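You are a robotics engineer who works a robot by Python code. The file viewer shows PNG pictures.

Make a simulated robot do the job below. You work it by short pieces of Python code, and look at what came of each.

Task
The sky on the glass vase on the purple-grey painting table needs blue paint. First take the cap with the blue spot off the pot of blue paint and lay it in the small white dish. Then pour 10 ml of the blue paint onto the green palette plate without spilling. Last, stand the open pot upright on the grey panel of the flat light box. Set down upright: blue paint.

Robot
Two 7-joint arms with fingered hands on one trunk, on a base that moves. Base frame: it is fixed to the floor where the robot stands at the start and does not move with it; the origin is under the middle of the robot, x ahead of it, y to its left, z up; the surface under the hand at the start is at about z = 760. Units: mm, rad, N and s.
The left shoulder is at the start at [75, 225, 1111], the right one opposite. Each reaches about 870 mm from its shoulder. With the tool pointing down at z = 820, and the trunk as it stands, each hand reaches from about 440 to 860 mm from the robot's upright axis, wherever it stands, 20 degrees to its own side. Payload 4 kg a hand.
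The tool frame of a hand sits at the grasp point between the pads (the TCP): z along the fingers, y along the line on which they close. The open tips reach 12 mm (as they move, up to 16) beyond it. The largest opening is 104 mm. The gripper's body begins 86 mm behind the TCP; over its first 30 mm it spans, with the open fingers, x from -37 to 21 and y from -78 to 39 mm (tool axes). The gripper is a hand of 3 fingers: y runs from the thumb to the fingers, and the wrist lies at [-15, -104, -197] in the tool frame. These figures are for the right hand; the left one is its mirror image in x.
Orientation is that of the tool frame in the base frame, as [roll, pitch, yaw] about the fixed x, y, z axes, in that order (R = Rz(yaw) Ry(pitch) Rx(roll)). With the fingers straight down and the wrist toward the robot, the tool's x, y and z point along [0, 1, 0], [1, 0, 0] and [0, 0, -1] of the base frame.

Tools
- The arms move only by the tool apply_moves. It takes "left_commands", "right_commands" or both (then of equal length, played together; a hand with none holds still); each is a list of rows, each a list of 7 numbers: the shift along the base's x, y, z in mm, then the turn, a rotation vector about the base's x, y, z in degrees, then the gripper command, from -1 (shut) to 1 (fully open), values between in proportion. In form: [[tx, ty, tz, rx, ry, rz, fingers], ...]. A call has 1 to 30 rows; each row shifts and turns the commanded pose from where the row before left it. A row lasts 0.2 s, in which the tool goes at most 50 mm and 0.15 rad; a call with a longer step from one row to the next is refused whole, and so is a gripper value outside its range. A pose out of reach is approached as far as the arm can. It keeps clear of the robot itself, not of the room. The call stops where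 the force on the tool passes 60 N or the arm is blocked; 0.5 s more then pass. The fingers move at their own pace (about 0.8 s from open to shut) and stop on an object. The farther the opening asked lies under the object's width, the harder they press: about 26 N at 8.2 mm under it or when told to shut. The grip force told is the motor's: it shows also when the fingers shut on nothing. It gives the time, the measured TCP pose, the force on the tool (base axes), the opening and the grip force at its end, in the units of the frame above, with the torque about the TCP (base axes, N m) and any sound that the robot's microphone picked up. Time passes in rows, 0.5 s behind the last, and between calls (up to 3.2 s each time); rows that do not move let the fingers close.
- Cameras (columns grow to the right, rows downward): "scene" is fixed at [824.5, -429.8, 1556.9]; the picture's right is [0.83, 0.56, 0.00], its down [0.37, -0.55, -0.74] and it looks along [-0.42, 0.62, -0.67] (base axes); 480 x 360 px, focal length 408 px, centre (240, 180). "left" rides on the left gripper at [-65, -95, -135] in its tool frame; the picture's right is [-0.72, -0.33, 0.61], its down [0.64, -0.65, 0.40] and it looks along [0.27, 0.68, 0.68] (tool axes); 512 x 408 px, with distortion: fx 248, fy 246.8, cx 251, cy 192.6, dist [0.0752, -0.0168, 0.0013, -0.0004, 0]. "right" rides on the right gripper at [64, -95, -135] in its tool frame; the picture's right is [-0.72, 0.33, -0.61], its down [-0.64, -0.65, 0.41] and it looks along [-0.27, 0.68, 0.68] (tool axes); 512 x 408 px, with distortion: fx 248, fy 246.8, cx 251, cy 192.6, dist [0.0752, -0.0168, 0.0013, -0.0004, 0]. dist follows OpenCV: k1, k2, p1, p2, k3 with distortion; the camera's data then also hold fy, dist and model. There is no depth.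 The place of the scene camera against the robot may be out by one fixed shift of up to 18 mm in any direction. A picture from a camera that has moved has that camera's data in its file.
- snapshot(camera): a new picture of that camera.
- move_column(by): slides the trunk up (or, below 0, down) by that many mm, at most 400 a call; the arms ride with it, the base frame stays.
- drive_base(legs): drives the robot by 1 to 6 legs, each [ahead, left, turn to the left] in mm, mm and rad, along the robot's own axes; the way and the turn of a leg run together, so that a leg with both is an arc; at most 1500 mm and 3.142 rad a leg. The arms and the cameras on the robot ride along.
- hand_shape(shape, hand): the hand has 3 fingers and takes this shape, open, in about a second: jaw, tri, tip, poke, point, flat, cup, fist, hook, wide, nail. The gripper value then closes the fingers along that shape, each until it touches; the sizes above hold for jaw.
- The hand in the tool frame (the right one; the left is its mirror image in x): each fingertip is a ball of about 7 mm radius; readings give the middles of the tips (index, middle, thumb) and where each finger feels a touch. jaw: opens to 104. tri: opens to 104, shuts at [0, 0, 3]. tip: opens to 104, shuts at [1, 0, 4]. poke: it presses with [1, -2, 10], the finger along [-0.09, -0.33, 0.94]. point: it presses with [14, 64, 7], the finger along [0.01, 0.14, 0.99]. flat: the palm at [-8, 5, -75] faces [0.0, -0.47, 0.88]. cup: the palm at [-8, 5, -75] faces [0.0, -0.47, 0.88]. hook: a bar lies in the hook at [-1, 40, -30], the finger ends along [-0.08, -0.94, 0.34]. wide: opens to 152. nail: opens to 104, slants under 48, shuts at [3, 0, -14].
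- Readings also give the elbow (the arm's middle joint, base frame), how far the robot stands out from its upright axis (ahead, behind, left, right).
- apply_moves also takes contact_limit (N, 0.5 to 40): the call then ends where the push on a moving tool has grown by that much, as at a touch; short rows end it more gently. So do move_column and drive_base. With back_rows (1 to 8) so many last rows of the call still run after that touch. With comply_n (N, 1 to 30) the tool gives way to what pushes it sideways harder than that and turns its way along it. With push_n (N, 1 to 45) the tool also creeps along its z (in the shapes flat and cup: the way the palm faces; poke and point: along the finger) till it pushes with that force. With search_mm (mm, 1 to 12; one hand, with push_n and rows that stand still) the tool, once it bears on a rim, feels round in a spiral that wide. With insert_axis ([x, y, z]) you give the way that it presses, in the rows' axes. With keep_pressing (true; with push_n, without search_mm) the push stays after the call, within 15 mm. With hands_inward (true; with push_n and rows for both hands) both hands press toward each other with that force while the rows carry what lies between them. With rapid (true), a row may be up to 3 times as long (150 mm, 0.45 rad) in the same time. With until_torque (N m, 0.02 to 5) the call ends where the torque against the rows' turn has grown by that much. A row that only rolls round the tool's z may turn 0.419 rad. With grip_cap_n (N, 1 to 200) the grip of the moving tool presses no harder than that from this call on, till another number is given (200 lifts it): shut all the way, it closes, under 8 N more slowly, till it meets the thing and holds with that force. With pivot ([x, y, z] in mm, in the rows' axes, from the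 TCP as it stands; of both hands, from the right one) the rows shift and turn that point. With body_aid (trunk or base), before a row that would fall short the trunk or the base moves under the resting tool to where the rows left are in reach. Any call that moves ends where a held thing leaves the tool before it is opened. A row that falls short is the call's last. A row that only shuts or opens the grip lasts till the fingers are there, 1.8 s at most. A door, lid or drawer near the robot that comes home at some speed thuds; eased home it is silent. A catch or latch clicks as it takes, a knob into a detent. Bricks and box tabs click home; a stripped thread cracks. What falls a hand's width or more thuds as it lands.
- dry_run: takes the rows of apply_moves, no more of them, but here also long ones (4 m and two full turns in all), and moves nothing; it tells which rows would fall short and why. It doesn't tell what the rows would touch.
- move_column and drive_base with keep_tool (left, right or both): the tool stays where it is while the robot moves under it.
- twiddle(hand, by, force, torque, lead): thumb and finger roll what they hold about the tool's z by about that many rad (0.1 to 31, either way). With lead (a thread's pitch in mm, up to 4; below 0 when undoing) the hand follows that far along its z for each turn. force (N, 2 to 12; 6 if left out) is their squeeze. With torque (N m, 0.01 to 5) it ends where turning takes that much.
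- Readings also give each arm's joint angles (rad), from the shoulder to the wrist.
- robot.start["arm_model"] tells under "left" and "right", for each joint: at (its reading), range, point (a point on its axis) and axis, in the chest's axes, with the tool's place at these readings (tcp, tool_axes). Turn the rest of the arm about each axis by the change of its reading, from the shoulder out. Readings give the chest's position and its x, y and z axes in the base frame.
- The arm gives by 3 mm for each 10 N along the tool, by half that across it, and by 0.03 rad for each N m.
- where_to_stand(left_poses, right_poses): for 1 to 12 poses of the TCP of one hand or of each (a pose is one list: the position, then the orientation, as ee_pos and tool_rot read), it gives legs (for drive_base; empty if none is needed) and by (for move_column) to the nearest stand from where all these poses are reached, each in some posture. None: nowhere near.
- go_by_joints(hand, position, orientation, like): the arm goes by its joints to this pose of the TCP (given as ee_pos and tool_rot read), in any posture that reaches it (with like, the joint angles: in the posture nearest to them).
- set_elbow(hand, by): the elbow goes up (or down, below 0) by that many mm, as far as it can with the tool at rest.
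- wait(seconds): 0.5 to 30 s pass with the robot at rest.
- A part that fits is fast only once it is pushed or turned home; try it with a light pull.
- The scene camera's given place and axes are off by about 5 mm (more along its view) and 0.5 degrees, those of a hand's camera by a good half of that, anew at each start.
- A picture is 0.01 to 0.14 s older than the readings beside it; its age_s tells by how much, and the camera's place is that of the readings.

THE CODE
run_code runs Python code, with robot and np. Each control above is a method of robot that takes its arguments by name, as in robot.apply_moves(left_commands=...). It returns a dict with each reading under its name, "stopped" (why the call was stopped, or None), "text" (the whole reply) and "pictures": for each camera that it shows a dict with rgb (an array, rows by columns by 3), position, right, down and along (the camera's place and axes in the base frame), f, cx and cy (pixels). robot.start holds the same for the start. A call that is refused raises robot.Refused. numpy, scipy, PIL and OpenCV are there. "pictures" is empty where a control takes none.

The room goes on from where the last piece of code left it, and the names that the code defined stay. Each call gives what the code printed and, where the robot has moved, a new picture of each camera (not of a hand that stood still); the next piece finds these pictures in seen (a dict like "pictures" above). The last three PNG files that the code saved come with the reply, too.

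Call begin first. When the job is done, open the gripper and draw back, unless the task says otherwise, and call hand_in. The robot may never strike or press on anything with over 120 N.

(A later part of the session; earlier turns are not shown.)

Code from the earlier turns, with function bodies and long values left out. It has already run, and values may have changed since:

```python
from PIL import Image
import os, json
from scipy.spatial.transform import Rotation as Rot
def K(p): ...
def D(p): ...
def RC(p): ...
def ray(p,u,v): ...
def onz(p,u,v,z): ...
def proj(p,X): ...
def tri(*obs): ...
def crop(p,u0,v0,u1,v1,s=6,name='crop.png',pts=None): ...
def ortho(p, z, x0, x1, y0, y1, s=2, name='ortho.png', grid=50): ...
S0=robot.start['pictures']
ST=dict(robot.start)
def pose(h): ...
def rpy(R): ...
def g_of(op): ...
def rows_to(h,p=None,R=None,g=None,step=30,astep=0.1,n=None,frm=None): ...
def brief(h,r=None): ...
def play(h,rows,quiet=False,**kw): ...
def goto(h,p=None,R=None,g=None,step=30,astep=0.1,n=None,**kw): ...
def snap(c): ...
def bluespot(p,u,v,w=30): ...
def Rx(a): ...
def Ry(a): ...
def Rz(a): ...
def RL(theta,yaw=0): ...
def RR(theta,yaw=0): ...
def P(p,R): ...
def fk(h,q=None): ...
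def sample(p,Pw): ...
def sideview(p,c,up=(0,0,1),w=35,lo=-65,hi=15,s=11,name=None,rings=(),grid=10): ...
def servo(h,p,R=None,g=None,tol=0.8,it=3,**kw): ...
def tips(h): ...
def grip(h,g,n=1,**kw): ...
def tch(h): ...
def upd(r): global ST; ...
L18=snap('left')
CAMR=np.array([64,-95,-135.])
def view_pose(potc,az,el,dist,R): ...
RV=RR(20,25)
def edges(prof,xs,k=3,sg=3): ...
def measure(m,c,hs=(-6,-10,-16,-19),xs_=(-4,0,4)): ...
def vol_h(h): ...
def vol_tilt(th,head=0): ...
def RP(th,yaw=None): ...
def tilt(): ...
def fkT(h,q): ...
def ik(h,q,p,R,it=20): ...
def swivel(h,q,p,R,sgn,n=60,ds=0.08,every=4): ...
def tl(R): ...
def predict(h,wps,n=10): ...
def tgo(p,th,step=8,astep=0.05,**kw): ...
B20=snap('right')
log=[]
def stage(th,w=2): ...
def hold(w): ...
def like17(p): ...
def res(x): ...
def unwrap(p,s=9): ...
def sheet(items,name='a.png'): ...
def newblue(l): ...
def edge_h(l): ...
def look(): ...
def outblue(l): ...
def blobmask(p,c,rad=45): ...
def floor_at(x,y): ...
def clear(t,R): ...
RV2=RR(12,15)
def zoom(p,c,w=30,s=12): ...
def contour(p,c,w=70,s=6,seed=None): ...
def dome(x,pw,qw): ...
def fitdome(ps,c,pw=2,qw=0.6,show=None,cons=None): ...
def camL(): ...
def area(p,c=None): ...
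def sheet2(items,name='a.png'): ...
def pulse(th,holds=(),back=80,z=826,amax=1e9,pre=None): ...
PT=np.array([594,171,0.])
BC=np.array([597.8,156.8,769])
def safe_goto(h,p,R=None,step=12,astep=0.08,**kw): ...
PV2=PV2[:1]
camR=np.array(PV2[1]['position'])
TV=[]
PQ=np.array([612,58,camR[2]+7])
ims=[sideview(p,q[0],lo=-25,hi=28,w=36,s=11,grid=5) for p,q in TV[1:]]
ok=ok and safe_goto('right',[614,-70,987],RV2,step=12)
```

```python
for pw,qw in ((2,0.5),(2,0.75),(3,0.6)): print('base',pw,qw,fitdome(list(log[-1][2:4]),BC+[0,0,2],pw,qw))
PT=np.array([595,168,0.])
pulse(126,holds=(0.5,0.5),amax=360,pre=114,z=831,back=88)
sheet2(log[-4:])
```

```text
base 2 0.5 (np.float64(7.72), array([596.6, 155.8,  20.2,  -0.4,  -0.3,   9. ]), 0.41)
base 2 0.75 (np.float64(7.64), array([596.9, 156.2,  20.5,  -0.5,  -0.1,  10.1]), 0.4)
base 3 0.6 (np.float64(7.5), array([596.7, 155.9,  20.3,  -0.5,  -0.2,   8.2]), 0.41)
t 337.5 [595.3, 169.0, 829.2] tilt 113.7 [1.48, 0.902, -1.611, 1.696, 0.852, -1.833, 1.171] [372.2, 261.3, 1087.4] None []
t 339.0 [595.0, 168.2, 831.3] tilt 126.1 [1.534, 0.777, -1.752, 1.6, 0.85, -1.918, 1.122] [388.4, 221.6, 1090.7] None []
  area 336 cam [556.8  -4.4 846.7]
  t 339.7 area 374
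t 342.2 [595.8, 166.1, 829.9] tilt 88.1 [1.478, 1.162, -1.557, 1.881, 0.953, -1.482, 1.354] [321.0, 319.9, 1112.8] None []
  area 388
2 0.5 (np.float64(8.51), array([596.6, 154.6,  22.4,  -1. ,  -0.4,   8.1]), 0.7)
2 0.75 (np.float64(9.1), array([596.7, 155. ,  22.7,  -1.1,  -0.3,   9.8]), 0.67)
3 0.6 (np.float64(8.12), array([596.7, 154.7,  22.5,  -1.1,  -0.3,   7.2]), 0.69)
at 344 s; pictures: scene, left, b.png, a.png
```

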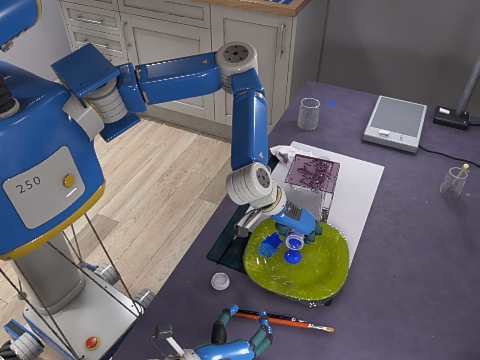

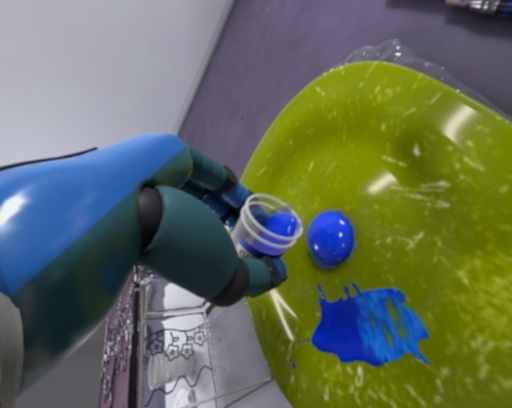

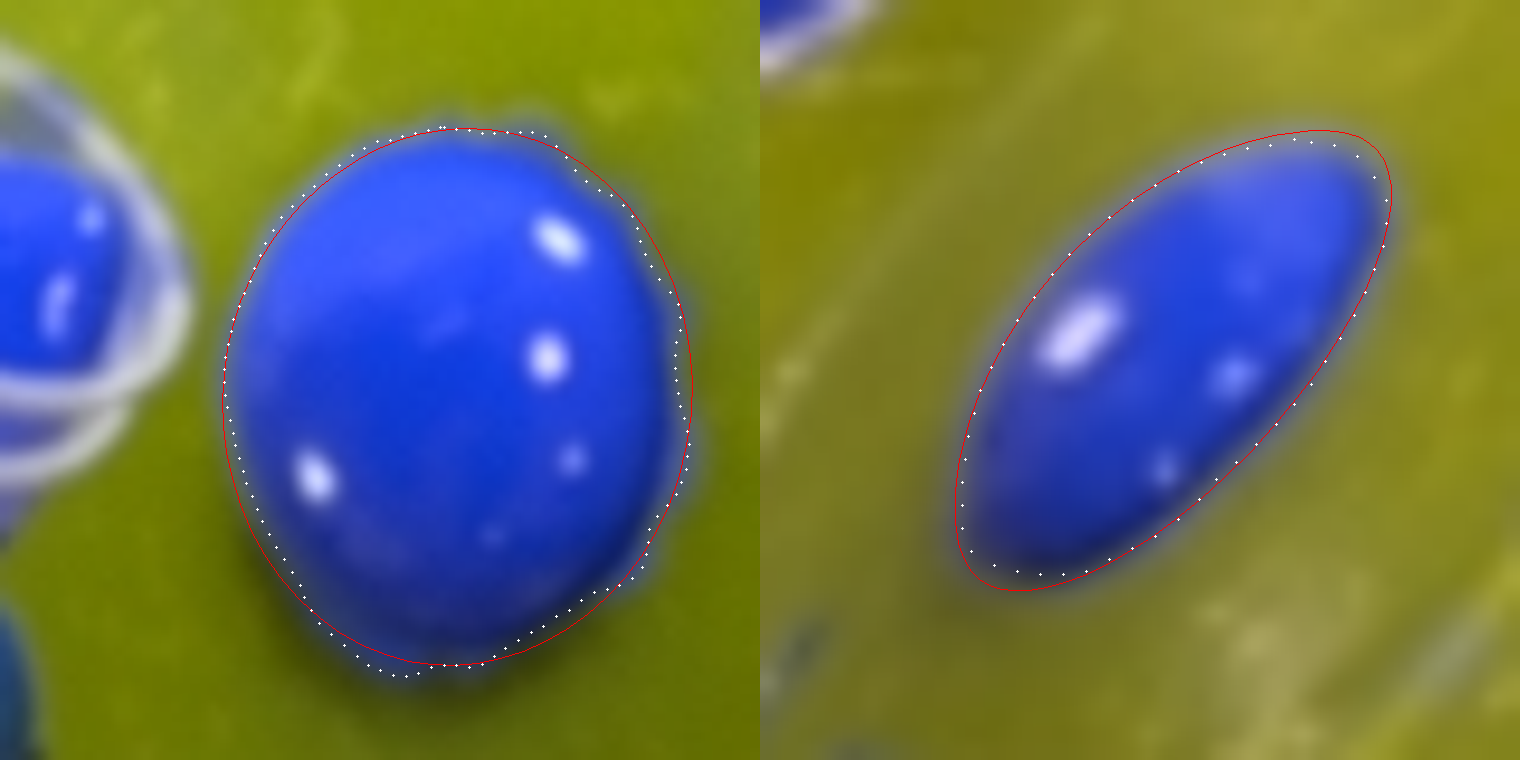

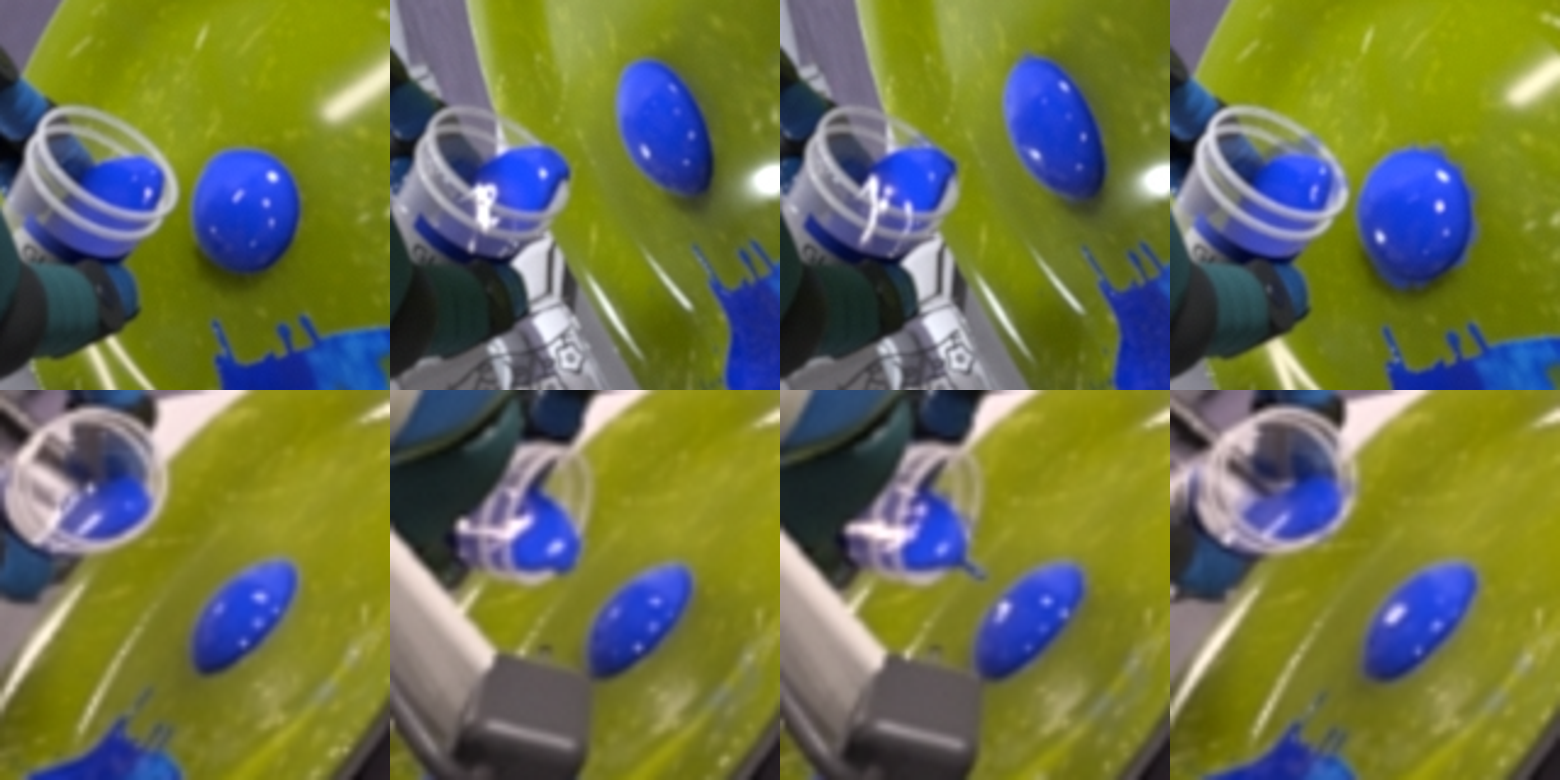

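```python
upd(robot.wait(seconds=25)); look(); print(area(log[-1][3]))
for pw,qw in ((2,0.5),(2,0.75),(3,0.6)): print('now',pw,qw,fitdome(list(log[-1][2:4]),BC+[0,0,2],pw,qw))
PVlow=log[-1][3]
RS=Rot.from_euler('xyz',[-3.105,-1.333,1.325]).as_matrix()
def to_measure():
    upd(robot.move_column(by=148))
    ok=safe_goto('right',[612,-30,900],RR(14,-5),step=12) and safe_goto('right',[615,40,860],RS,step=12)
    if not ok: return None
    upd(robot.wait(seconds=1)); pv=snap('right'); out=[pv]
    for yw in (42,):
        if safe_goto('left',PQ,RP(89,yw),step=10,astep=0.07): upd(robot.wait(seconds=1.2)); out.append((snap('right'),pose('left')))
    return out
m2=to_measure()
for pw,qw in ((2,0.5),(2,0.75),(3,0.6)): print('R+R',pw,qw,fitdome([m2[0],PVlow],BC+[0,0,2],pw,qw))
ims=[sideview(p,q[0],lo=-20,hi=8,w=36,s=20,grid=2) for p,q in (TV[1],m2[1])]
Image.fromarray(np.vstack(ims)).save('a.png')
```

```text
385
now 2 0.5 (np.float64(9.24), array([597. , 154.6,  21.4,  -0.7,  -0.3,   9.6]), 0.33)
now 2 0.75 (np.float64(9.16), array([597.3, 155.1,  21.7,  -0.8,  -0.1,  10.8]), 0.33)
now 3 0.6 (np.float64(8.92), array([597.1, 154.7,  21.5,  -0.7,  -0.2,   8.7]), 0.34)
right t 373.2 pos [609.1, -32.4, 902.4] rot [3.139, -1.329, 1.481] F [-0.6, 0.5, -0.4] T [-0.04, 0.02, -0.02] open 43.6 gf 0.1 stop None
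   q [0.447, 0.353, -0.667, 1.541, -2.302, 0.288, -2.007] err [-2.9 -2.4  2.4]
right t 375.4 pos [616.5, 41.0, 859.5] rot [-3.103, -1.333, 1.327] F [-0.1, -0.8, -0.1] T [-0.04, 0.01, 0.0] open 43.6 gf 0.1 stop None
   q [0.365, -0.016, -0.534, 1.319, -2.649, 0.253, -2.026] err [ 1.5  1.  -0.5]
left t 379.3 pos [614.3, 55.2, 962.9] rot [-3.133, -0.367, 2.291] F [-0.2, -0.4, 0.6] T [0.05, -0.04, -0.04] open 27.1 gf 22.1 stop None
   q [1.491, 0.71, -1.501, 1.497, 1.073, -1.803, 1.669] err [ 2.3 -2.8 -1.4]
R+R 2 0.5 (np.float64(10.34), array([602.1, 160.4,  21.3,  -0.6,  -0.4,  10.8]), 0.17)
R+R 2 0.75 (np.float64(9.85), array([602.5, 161.3,  22. ,  -0.9,   0. ,  11.3]), 0.22)
R+R 3 0.6 (np.float64(9.9), array([602.2, 160.6,  21.5,  -0.7,  -0.3,   9.7]), 0.19)
at 380 s; pictures: scene, right, left, a.png
```

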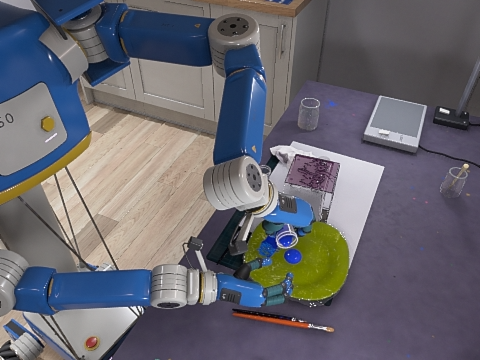

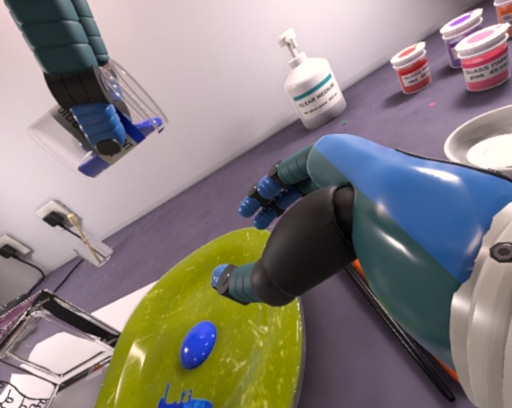

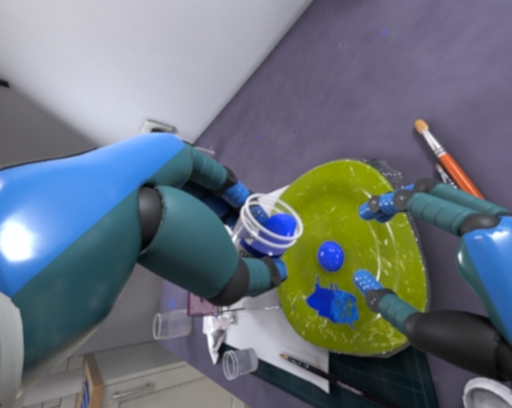

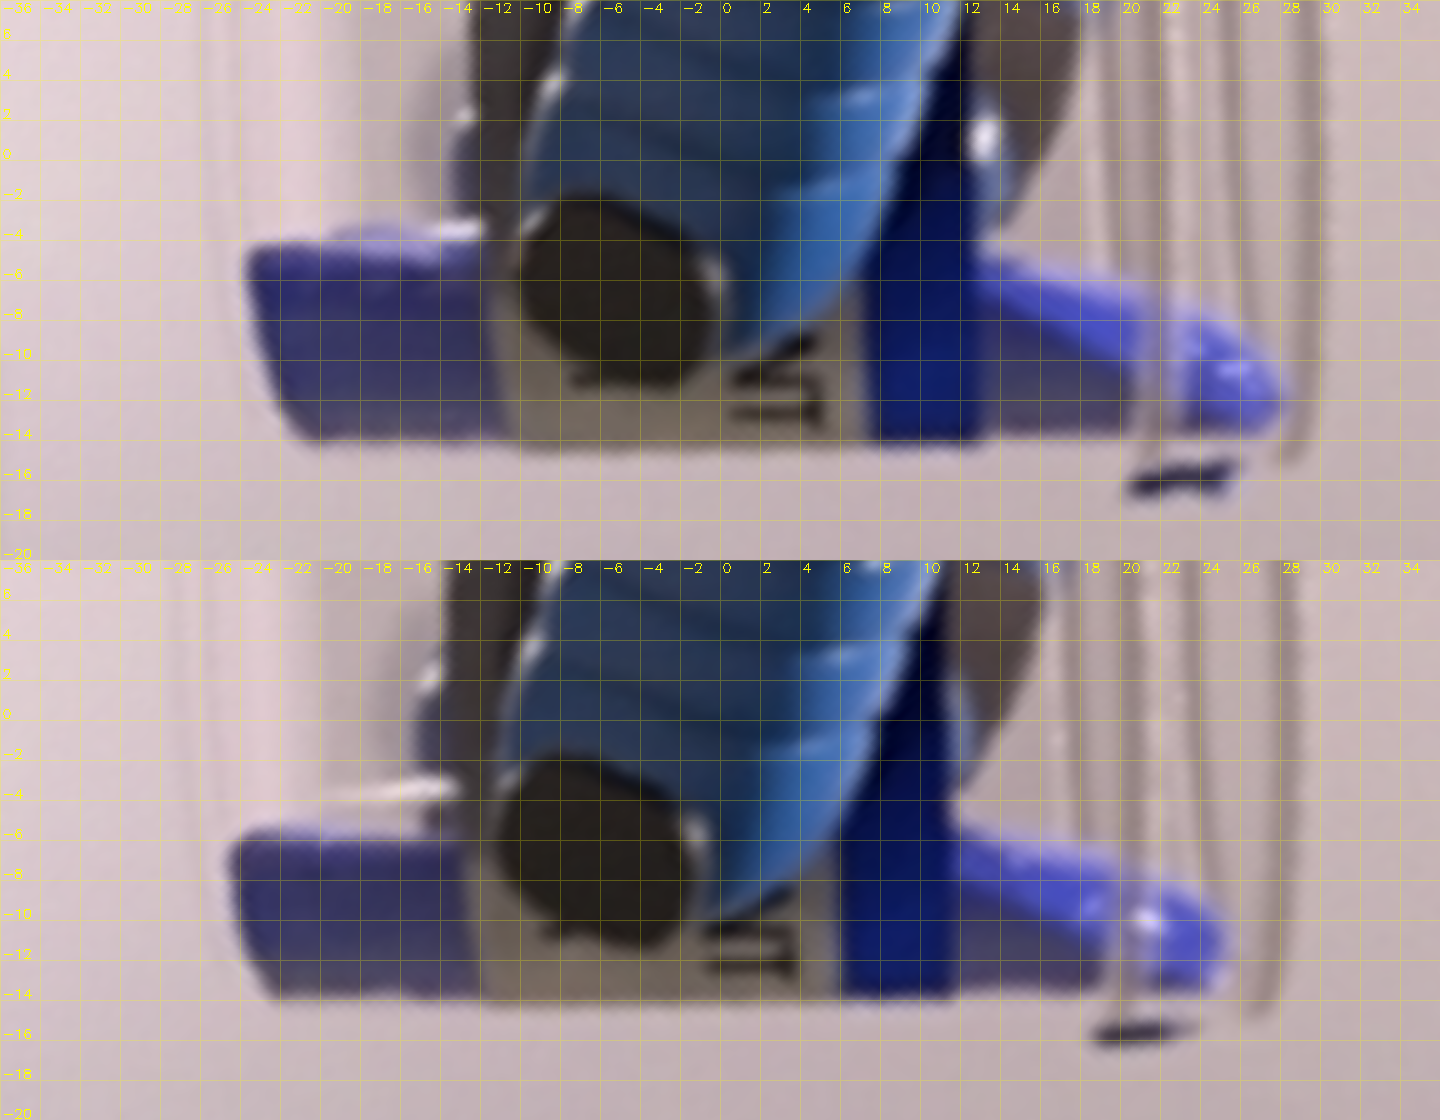

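```python
ok=safe_goto('left',[594,160,977],RP(80,20),step=10,astep=0.07)
ok=ok and safe_goto('right',[612,-30,900],RR(14,-5),step=12)
ok=ok and safe_goto('right',[580,-150,980],RR(35,5),step=15)
ok=ok and safe_goto('left',[594,160,977],RP(55,10),step=10,astep=0.06)
r=upd(robot.set_elbow(hand='left',by=-140)); print(ST['left_joint angles'],ST['left_elbow'])
predict('left',[(np.array([594,150,977.]),RP(30,5)),(np.array([594,150,977.]),RP(0,0))])
sc=snap('scene')
for nm,uv in [('cab1',(150,108)),('cab2',(255,146)),('cab3',(130,60))]: print(nm,onz(sc,*uv,0))
for nm,uv in [('tablecorner',(308,81)),('edge',(262,143))]: print(nm,onz(sc,*uv,760))
crop(sc,280,60,480,220,7,'a.png');
```

```text
left t 383.2 pos [592.4, 162.5, 978.9] rot [-3.137, -0.22, 1.92] F [0.9, 0.8, 0.8] T [0.03, -0.02, 0.01] open 27.1 gf 22.8 stop None
   q [1.419, 1.23, -1.487, 1.939, 0.951, -1.403, 1.41] err [-1.6  2.5  1.9]
right t 384.9 pos [612.2, -29.6, 898.9] rot [-3.138, -1.328, 1.48] F [-0.5, 0.0, 0.5] T [-0.02, 0.05, -0.01] open 43.6 gf 0.1 stop None
   q [0.463, 0.354, -0.682, 1.524, -2.295, 0.278, -2.007] err [ 0.2  0.4 -1.1]
right t 387.5 pos [580.3, -150.3, 980.6] rot [3.135, -0.957, 1.665] F [1.0, -0.1, -0.2] T [0.01, -0.01, 0.07] open 43.6 gf 0.1 stop None
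   q [0.599, 0.846, -0.641, 1.892, -2.0, 0.675, -2.07] err [ 0.3 -0.3  0.6]
left t 389.5 pos [594.5, 161.3, 975.3] rot [3.14, 0.222, 1.733] F [0.3, 1.1, -0.7] T [-0.01, -0.04, -0.01] open 27.1 gf 22.2 stop None
   q [1.243, 1.478, -1.405, 1.97, 1.068, -0.784, 1.285] err [ 0.5  1.3 -1.7]
[0.597, 1.21, -0.518, 1.944, 0.965, -1.164, 1.004] [222.4, 385.4, 1125.0]
[0.37, 1.19, -0.34, 1.82, 1.39, -0.81, 0.73] elbow [ 181.9  393.2 1096.3] wrist [ 479.1  273.7 1123.7]
[0.25, 0.92, -0.12, 1.54, 1.98, -0.87, 0.2] elbow [ 169.9  354.4 1016.6] wrist [ 490.3  338.7 1037.4]
cab1 [-1106.6  1287.7     0. ]
cab2 [-248.5 1328.6    0. ]
cab3 [-1776.4  1753.2     0. ]
tablecorner [220.4 952.2 760. ]
edge [285.5 496.6 760. ]
at 391 s; pictures: scene, right, left, a.png
```

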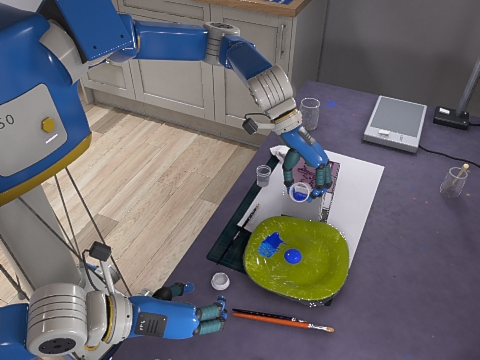

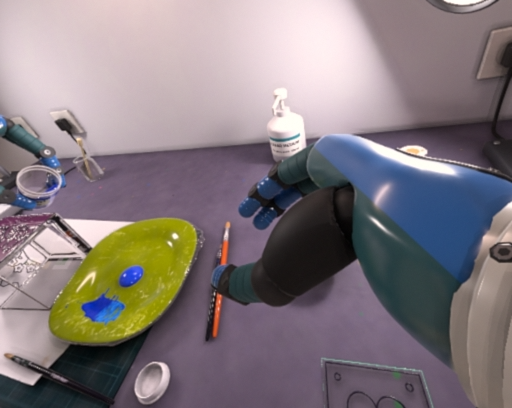

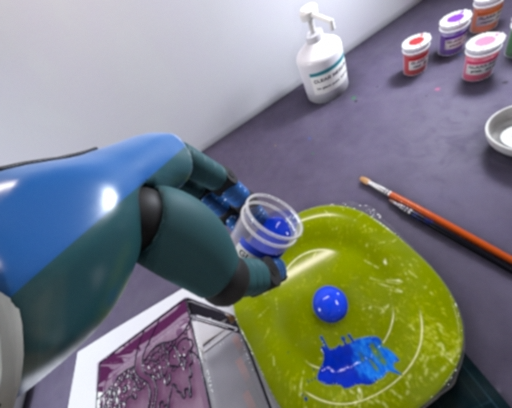

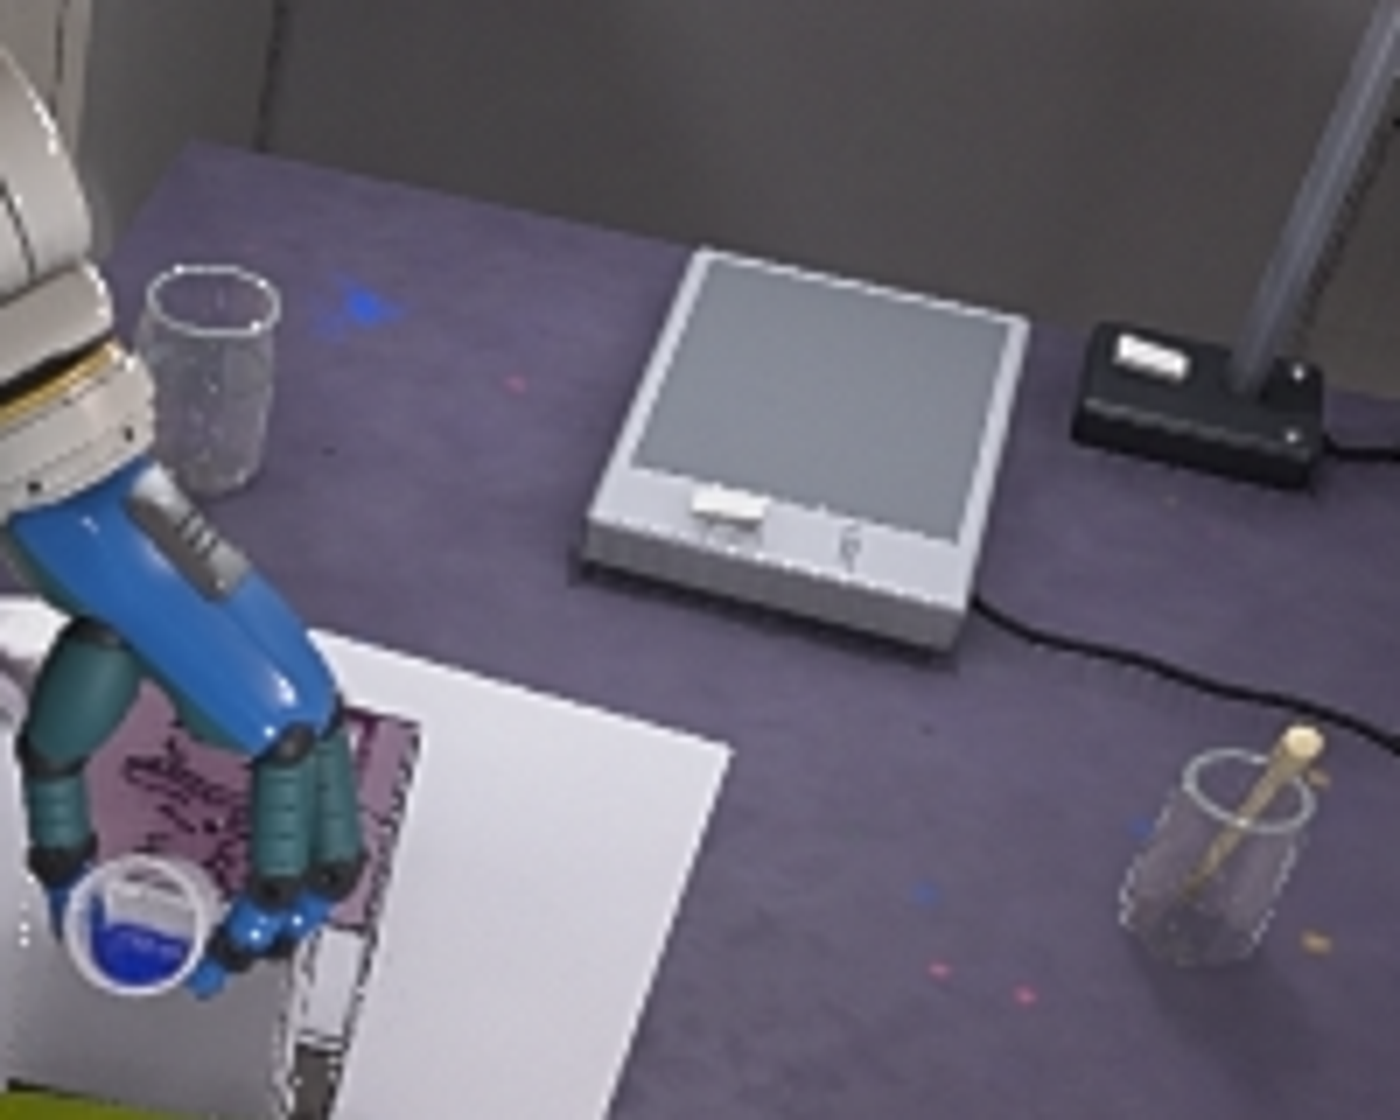

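```python
ok=safe_goto('left',[594,150,985],RP(28,5),step=10,astep=0.06) and safe_goto('left',[594,150,985],RP(0,0),step=10,astep=0.06)
upd(robot.wait(seconds=6)); print(tilt(),ST['left_elbow'],ST.get('left_touch'))
L30=snap('left'); B30=snap('right')
ims=[crop(p,210,160,340,290,5,'x.png') for p in (L18,L30)]; os.remove('x.png')
Image.fromarray(np.hstack(ims)).save('a.png')
sideview(B30,pose('left')[0],lo=-40,hi=40,w=40,s=8,name='b.png')
# light box panel corners: scene picture and left start picture
pS=[(280+710/7-.5,60+259/7-.5),(280+1010/7-.5,60+323/7-.5),(280+953/7-.5,60+543/7-.5),(280+632/7-.5,60+467/7-.5)]
print(tri((sc,*pS[3]),(S0['left'],171.2,356)),tri((sc,*pS[2]),(S0['left'],158.5,291)),tri((sc,*pS[1]),(S0['left'],103,350)))
for z in (785,790,795): print(z,[onz(sc,*p,z) for p in pS])
print('jar',onz(sc,280+205/7,60+470/7,760),'lampbase',onz(sc,280+1080/7,60+440/7,760))
```

```text
left t 393.2 pos [594.5, 149.3, 985.7] rot [3.135, 0.69, 1.651] F [0.6, 0.2, 0.4] T [0.01, 0.02, 0.0] open 27.1 gf 21.9 stop None
   q [0.36, 1.194, -0.311, 1.831, 1.417, -0.805, 0.733] err [ 0.5 -0.7  0.7]
left t 395.6 pos [593.1, 150.4, 984.6] rot [3.135, 1.18, 1.563] F [-0.3, 0.2, -0.2] T [0.01, -0.03, -0.03] open 27.2 gf 21.6 stop None
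   q [0.237, 0.92, -0.096, 1.574, 1.958, -0.873, 0.241] err [-0.9  0.4 -0.4]
0.17401029212900565 [170.1, 356.6, 1016.2] [[-5.9, 16.0, 2.8], [11.4, 16.3, 1.8], [-0.6, -17.1, 1.3]]
(array([552.9, 741.7, 794. ]), [4.9, 4.9]) (array([695.5, 767. , 792.8]), [4.9, 4.9]) (array([664.6, 960. , 799.9]), [4.7, 4.7])
785 [array([514.4, 953.6, 785. ]), array([662.4, 977.5, 785. ]), array([694.2, 770.2, 785. ]), array([550. , 746.7, 785. ])]
790 [array([516.4, 944.6, 790. ]), array([663.5, 968.3, 790. ]), array([695. , 762.5, 790. ]), array([551.8, 739.1, 790. ])]
795 [array([518.4, 935.7, 795. ]), array([664.5, 959.2, 795. ]), array([695.8, 754.7, 795. ]), array([553.6, 731.5, 795. ])]
jar [371.9 663.8 760. ] lampbase [718.9 929.5 760. ]
at 402 s; pictures: scene, left, a.png, b.png
```

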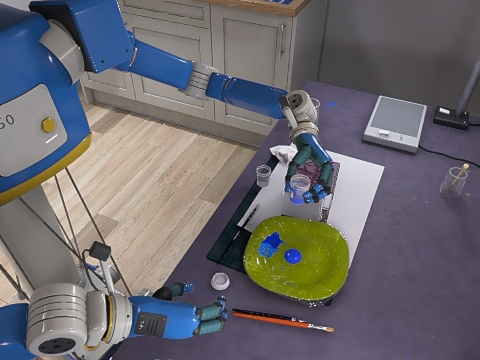

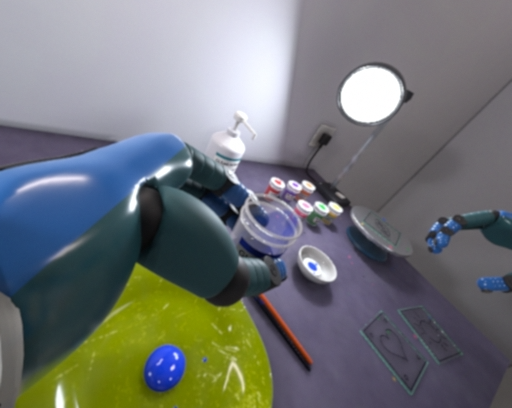

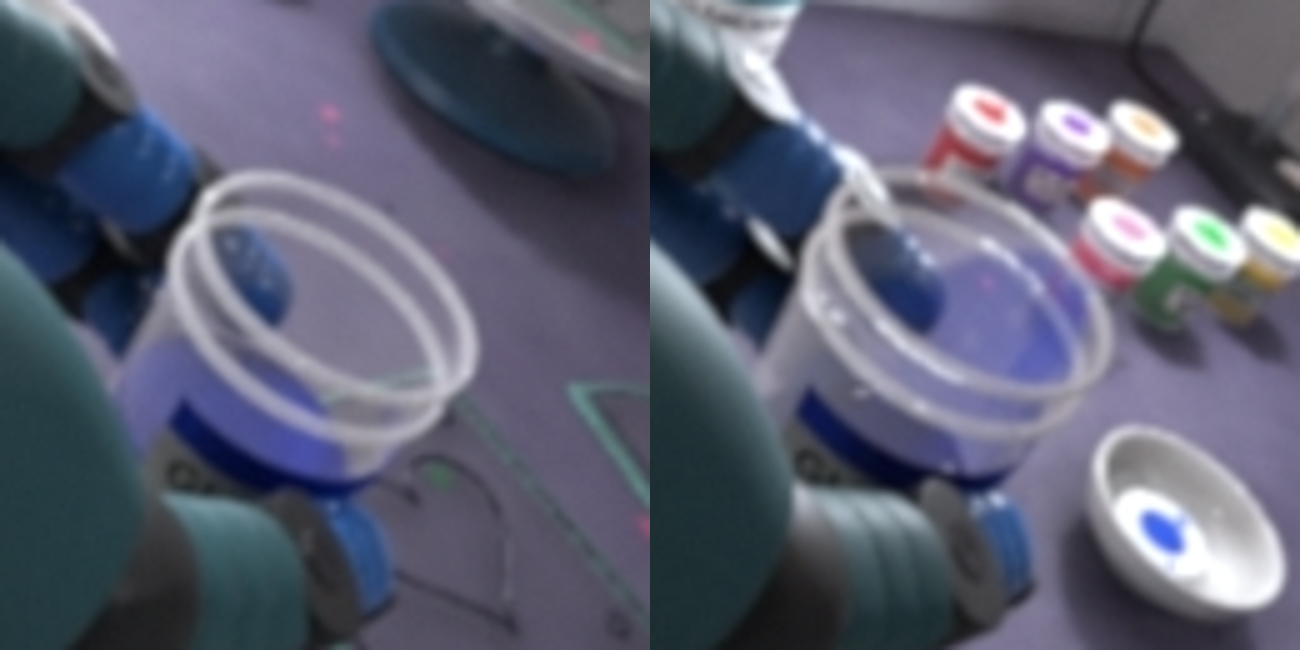

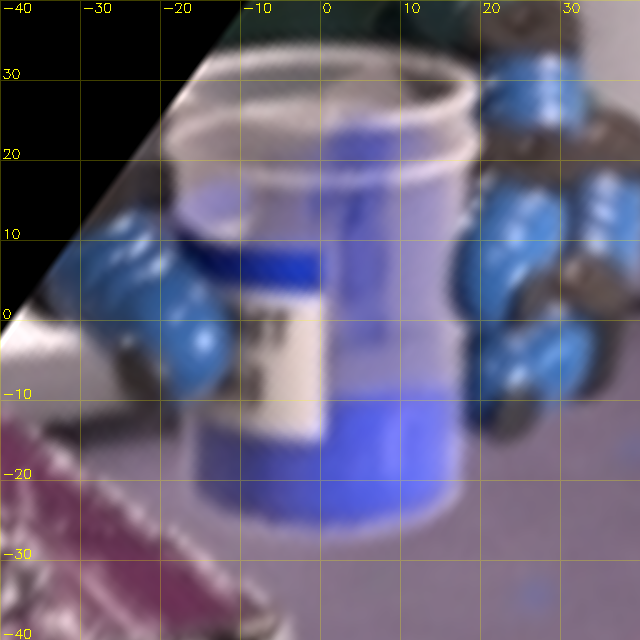

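```python
import glob
def load(f):
    j=json.load(open(f)); j['rgb']=np.array(Image.open(f.replace('.json','.png')).convert('RGB')); return j
fs=sorted(glob.glob('pics/*_right.json')); print(len(fs), json.load(open(fs[0])).keys())
def nearest(pos):
    f=min(fs,key=lambda f:np.linalg.norm(np.array(json.load(open(f))['position'])-pos)); return load(f)
pa=nearest(np.array([589,-51.6,870.5])+RV@CAMR); pb=nearest(np.array([610.7,-60.2,985.5])+RV2@CAMR); pc_=nearest(np.array([639,-110,860])+RV@CAMR)
print(pa['position'],pb['position'],pc_['position'])
print('joint',tri((pa,25,19),(pb,30,127),(pc_,10,25),(B20,8,7)))
print('head',tri((pa,3,53),(pb,6,157)))
Image.fromarray(np.hstack([pa['rgb'][:260,:260],pb['rgb'][:260,:260],pc_['rgb'][:260,:260]])).resize((1560,520),Image.BICUBIC).save('a.png')
```

```text
149 dict_keys(['position', 'right', 'down', 'along', 'f', 'cx', 'cy', 'fy', 'dist', 'model', 'age_s'])
[546.8, -186.9, 976.5] [549.7, -199.1, 1079.7] [597.6, -245.0, 966.7]
joint (array([ 791.3, 1034.7, 1342.1]), [4.0, 2.9, 7.0, 2.6])
head (array([ 676.1, 1180.1, 1323.4]), [0.3, 0.3])
at 402 s; pictures: a.png
```

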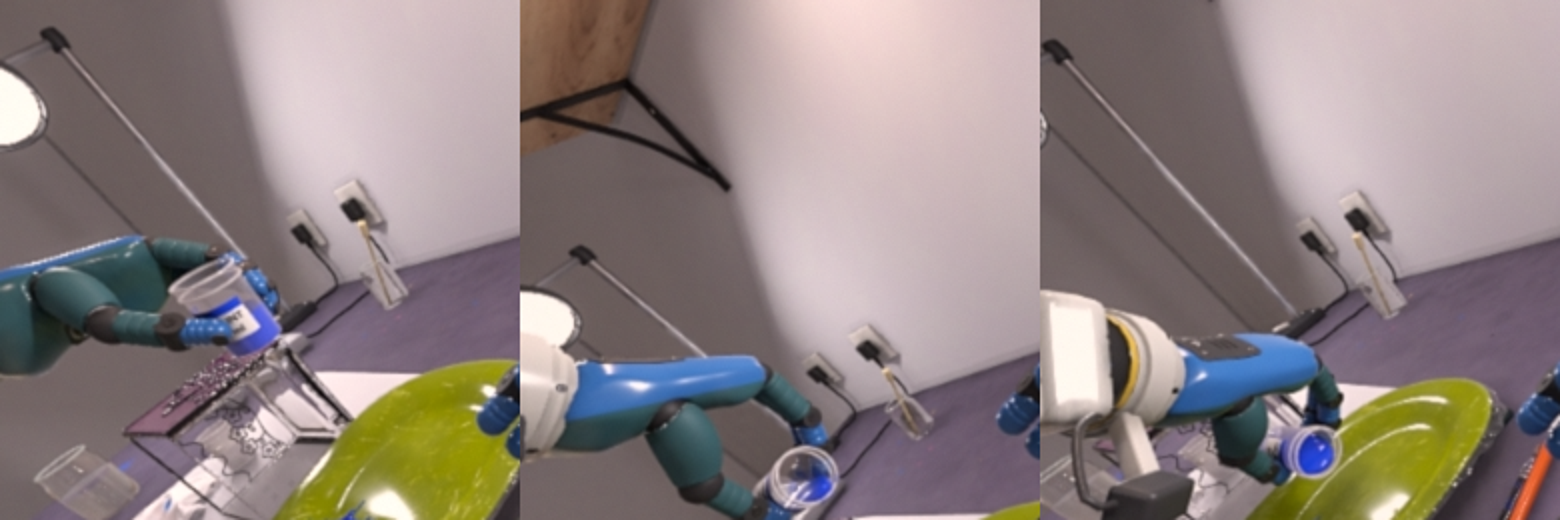

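```python
safe_goto('right',[540,-250,1010],RR(50,0),step=20)
r=upd(robot.drive_base(legs=[[-90,0,0],[0,690,0]])); print(r['stopped'],ST['robot x, y, heading'])
r=upd(robot.wait(seconds=3)); brief('left'); brief('right'); print(tilt())
L31=snap('left'); sc=snap('scene')
ims=[ortho(p,793,480,800,660,1020,2,None,20) for p in (L31,sc)]
Image.fromarray(np.hstack(ims)).save('a.png')
```

```text
right t 403.4 pos [540.9, -249.6, 1010.0] rot [-3.135, -0.7, 1.561] F [0.5, -0.7, 0.4] T [-0.03, 0.0, 0.02] open 43.6 gf 0.2 stop None
   q [0.534, 1.168, -0.517, 2.14, -2.021, 0.859, -1.944] err [0.9 0.4 0. ]
None [-92.8, 571.0, 0.007]
left t 411.0 pos [499.1, 838.4, 983.1] rot [3.129, 1.179, 1.565] F [0.5, 0.1, 0.9] T [-0.01, 0.01, 0.0] open 27.2 gf 21.8 stop None
right t 411.0 pos [449.5, 438.2, 1010.0] rot [-3.139, -0.701, 1.571] F [-0.4, -0.1, -0.2] T [0.0, -0.02, 0.01] open 43.6 gf 0.0 stop None
0.11665148871191221
at 411 s; pictures: scene, right, left, a.png
```

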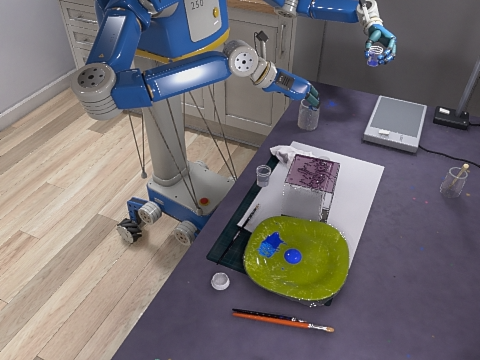

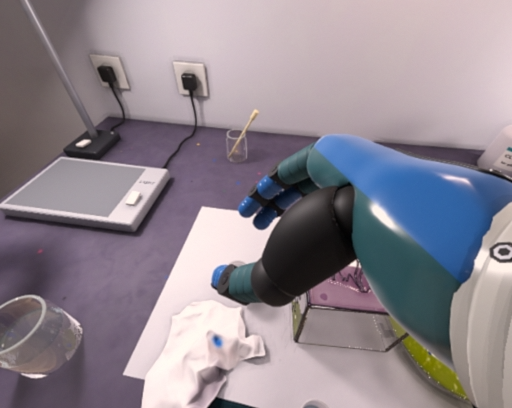

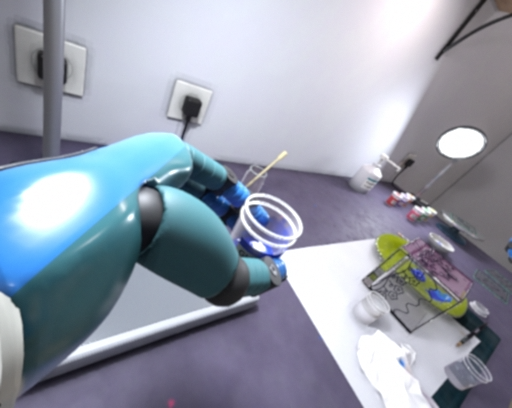

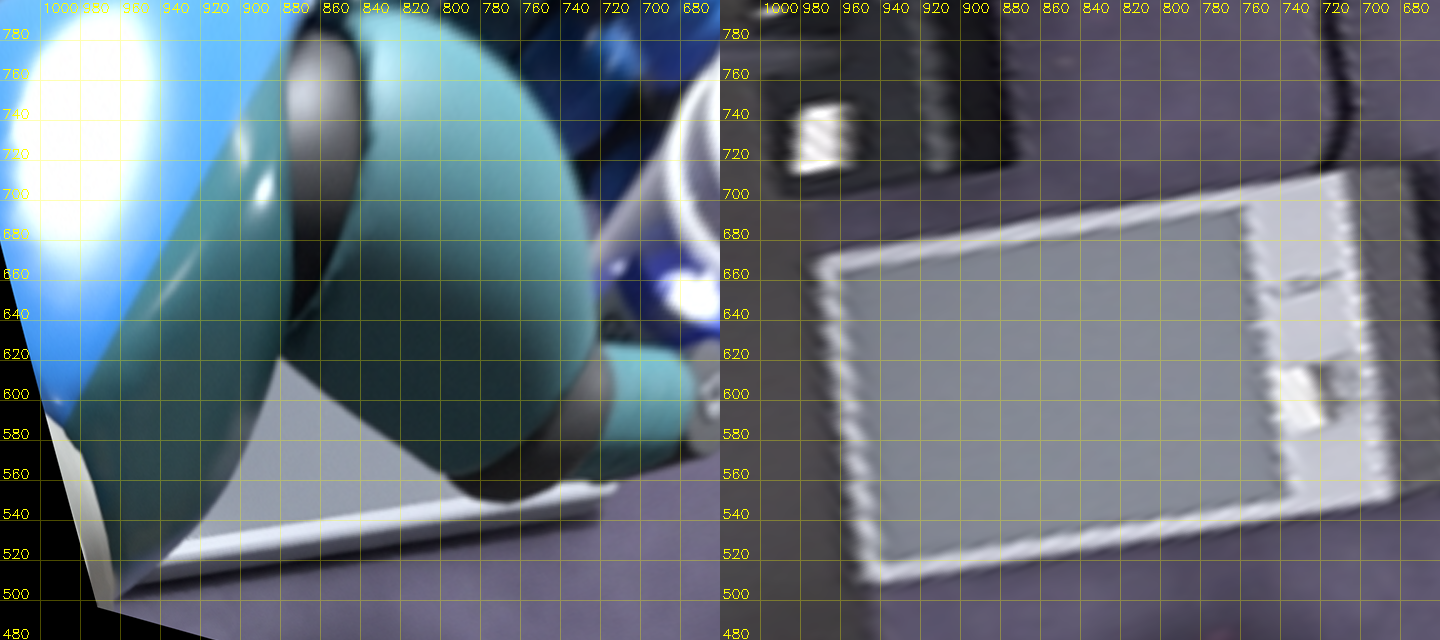

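```python
B31=snap('right')
ims=[ortho(B31,z,480,800,660,1020,2,None,20) for z in (788,795)]
Image.fromarray(np.hstack(ims)).save('a.png')
print(tri((B31,107,218),(S0['left'],171.2,356)),tri((B31,146,168),(S0['left'],158.5,291)),tri((B31,60.5,158.5),(S0['left'],103,350)))
PL=np.array([612,852,0.])
predict('left',[(PL+[0,0,900],RP(1,10)),(PL+[0,0,815],RP(1,10))])
safe_goto('left',PL+[0,0,900],RP(1,10),step=10); print(fk('left'))
```

```text
(array([560.3, 759.6, 785.6]), [0.2, 0.2]) (array([697.5, 770.1, 798.7]), [2.3, 2.3]) (array([678.3, 995.1, 785.3]), [1.3, 1.3])
[0.52, 0.68, -0.18, 1.01, 1.9, -0.82, -0.02] elbow [ 161.2  973.9 1001.5] wrist [ 477.3 1018.8  963.7]
[0.6, 0.54, -0.12, 0.62, 1.98, -0.91, -0.38] elbow [190.3 931.7 994.4] wrist [ 477.3 1018.8  878.7]
left t 414.5 pos [611.6, 850.3, 904.0] rot [3.124, 1.167, 1.718] F [-0.1, 0.1, -0.7] T [0.04, 0.01, -0.01] open 27.2 gf 22.0 stop None
   q [0.51, 0.684, -0.169, 1.037, 1.883, -0.827, 0.003] err [-0.4 -1.7  4. ]
[[ -21.5  721.4 1198.3]
 [ -11.7  790.7 1201. ]
 [  31.4  848.3 1137.4]
 [ 158.8  974.6 1000. ]
 [ 258.9 1001.7  974.8]
 [ 475.9 1017.3  969. ]
 [ 515.2  982.8  952.1]
 [ 609.9  849.5  906.4]]
at 415 s; pictures: scene, left, a.png
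```

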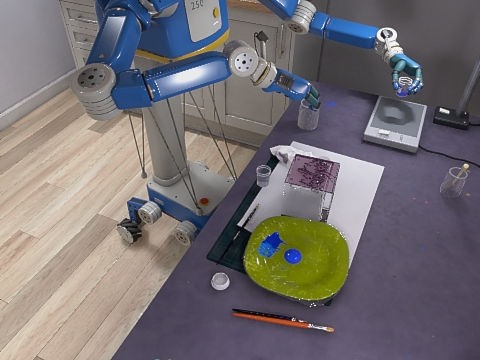

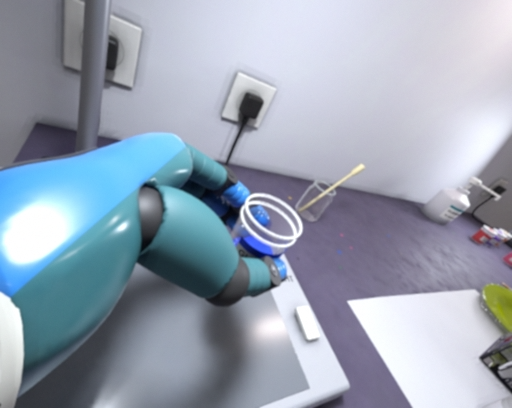

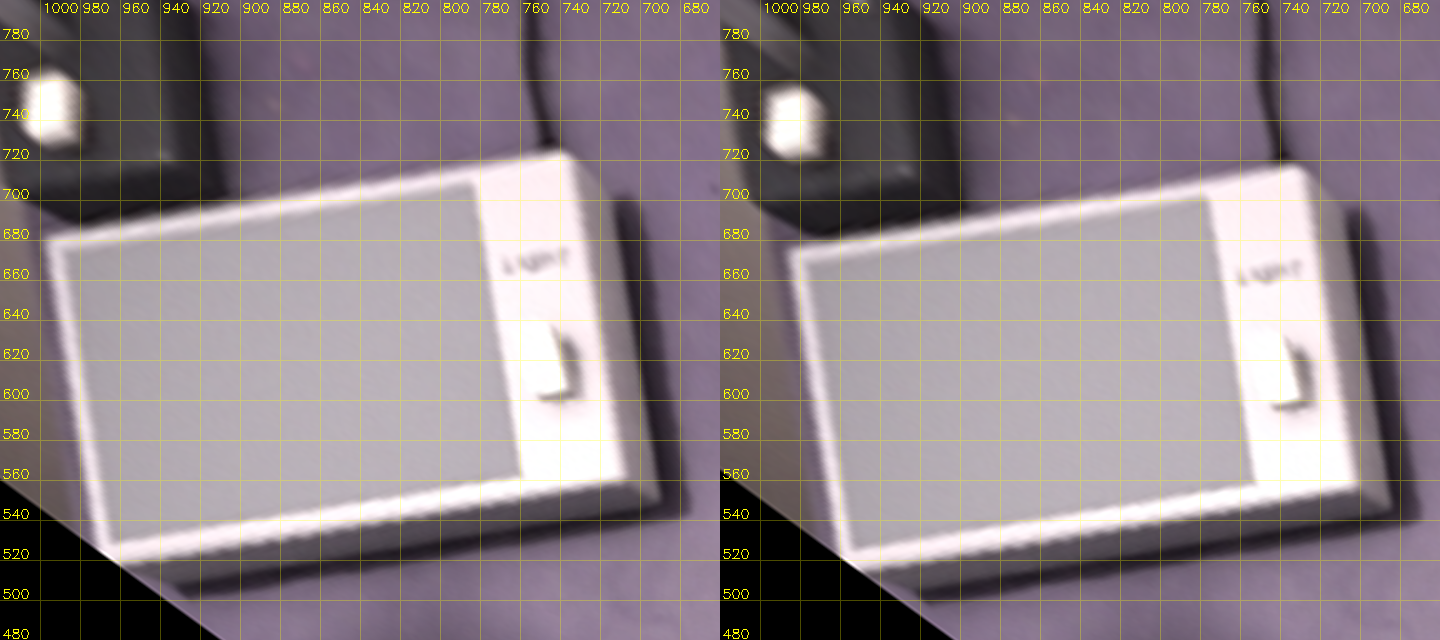

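```python
r=upd(robot.move_column(by=-40)); brief('left')
PL=np.array([614,864,0.])
safe_goto('left',PL+[0,0,835],RP(1,10),step=6,contact_limit=4)
r=play('left',[[0,0,-1,0,0,0,-1]]*28,contact_limit=2.5)
r=grip('left',-1,n=4); print(ST['left_mean force'],tilt(),ST.get('left_touch'))
L32=snap('left'); B32=snap('right')
a=sideview(B32,pose('left')[0],lo=-50,hi=40,w=50,s=8); b=crop(L32,200,160,350,310,5,'b.png')
Image.fromarray(a).save('a.png')
```

```text
left t 415.6 pos [611.3, 852.9, 863.3] rot [3.124, 1.167, 1.718] F [0.4, -0.9, -0.4] T [-0.01, -0.01, -0.03] open 27.2 gf 22.5 stop None
left t 417.2 pos [615.2, 863.5, 836.8] rot [3.136, 1.161, 1.74] F [0.5, -0.8, 0.1] T [0.0, -0.01, -0.05] open 27.2 gf 21.8 stop None
   q [0.541, 0.654, -0.162, 0.906, 1.922, -0.852, -0.11] err [ 1.2 -0.5  1.8]
left t 422.6 pos [613.7, 864.8, 814.4] rot [3.136, 1.16, 1.74] F [0.5, -0.4, -0.2] T [0.0, -0.04, -0.02] open 27.1 gf 22.1 stop stopped in row 25 (left hand): the force on the tool changed by as much as was asked; the commanded pose now lies on the row's line, as far along as the tool got
left t 423.5 pos [613.7, 864.6, 814.3] rot [3.132, 1.16, 1.736] F [0.5, 0.3, 1.3] T [0.0, -0.03, 0.01] open 27.1 gf 22.2 stop None
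[-0.19, 0.23, 1.41] 1.2065192829788798 [[-6.6, 15.9, 2.9], [11.2, 16.3, 2.2], [0.0, -17.0, 0.8]]
at 424 s; pictures: scene, right, left, b.png, a.png
```

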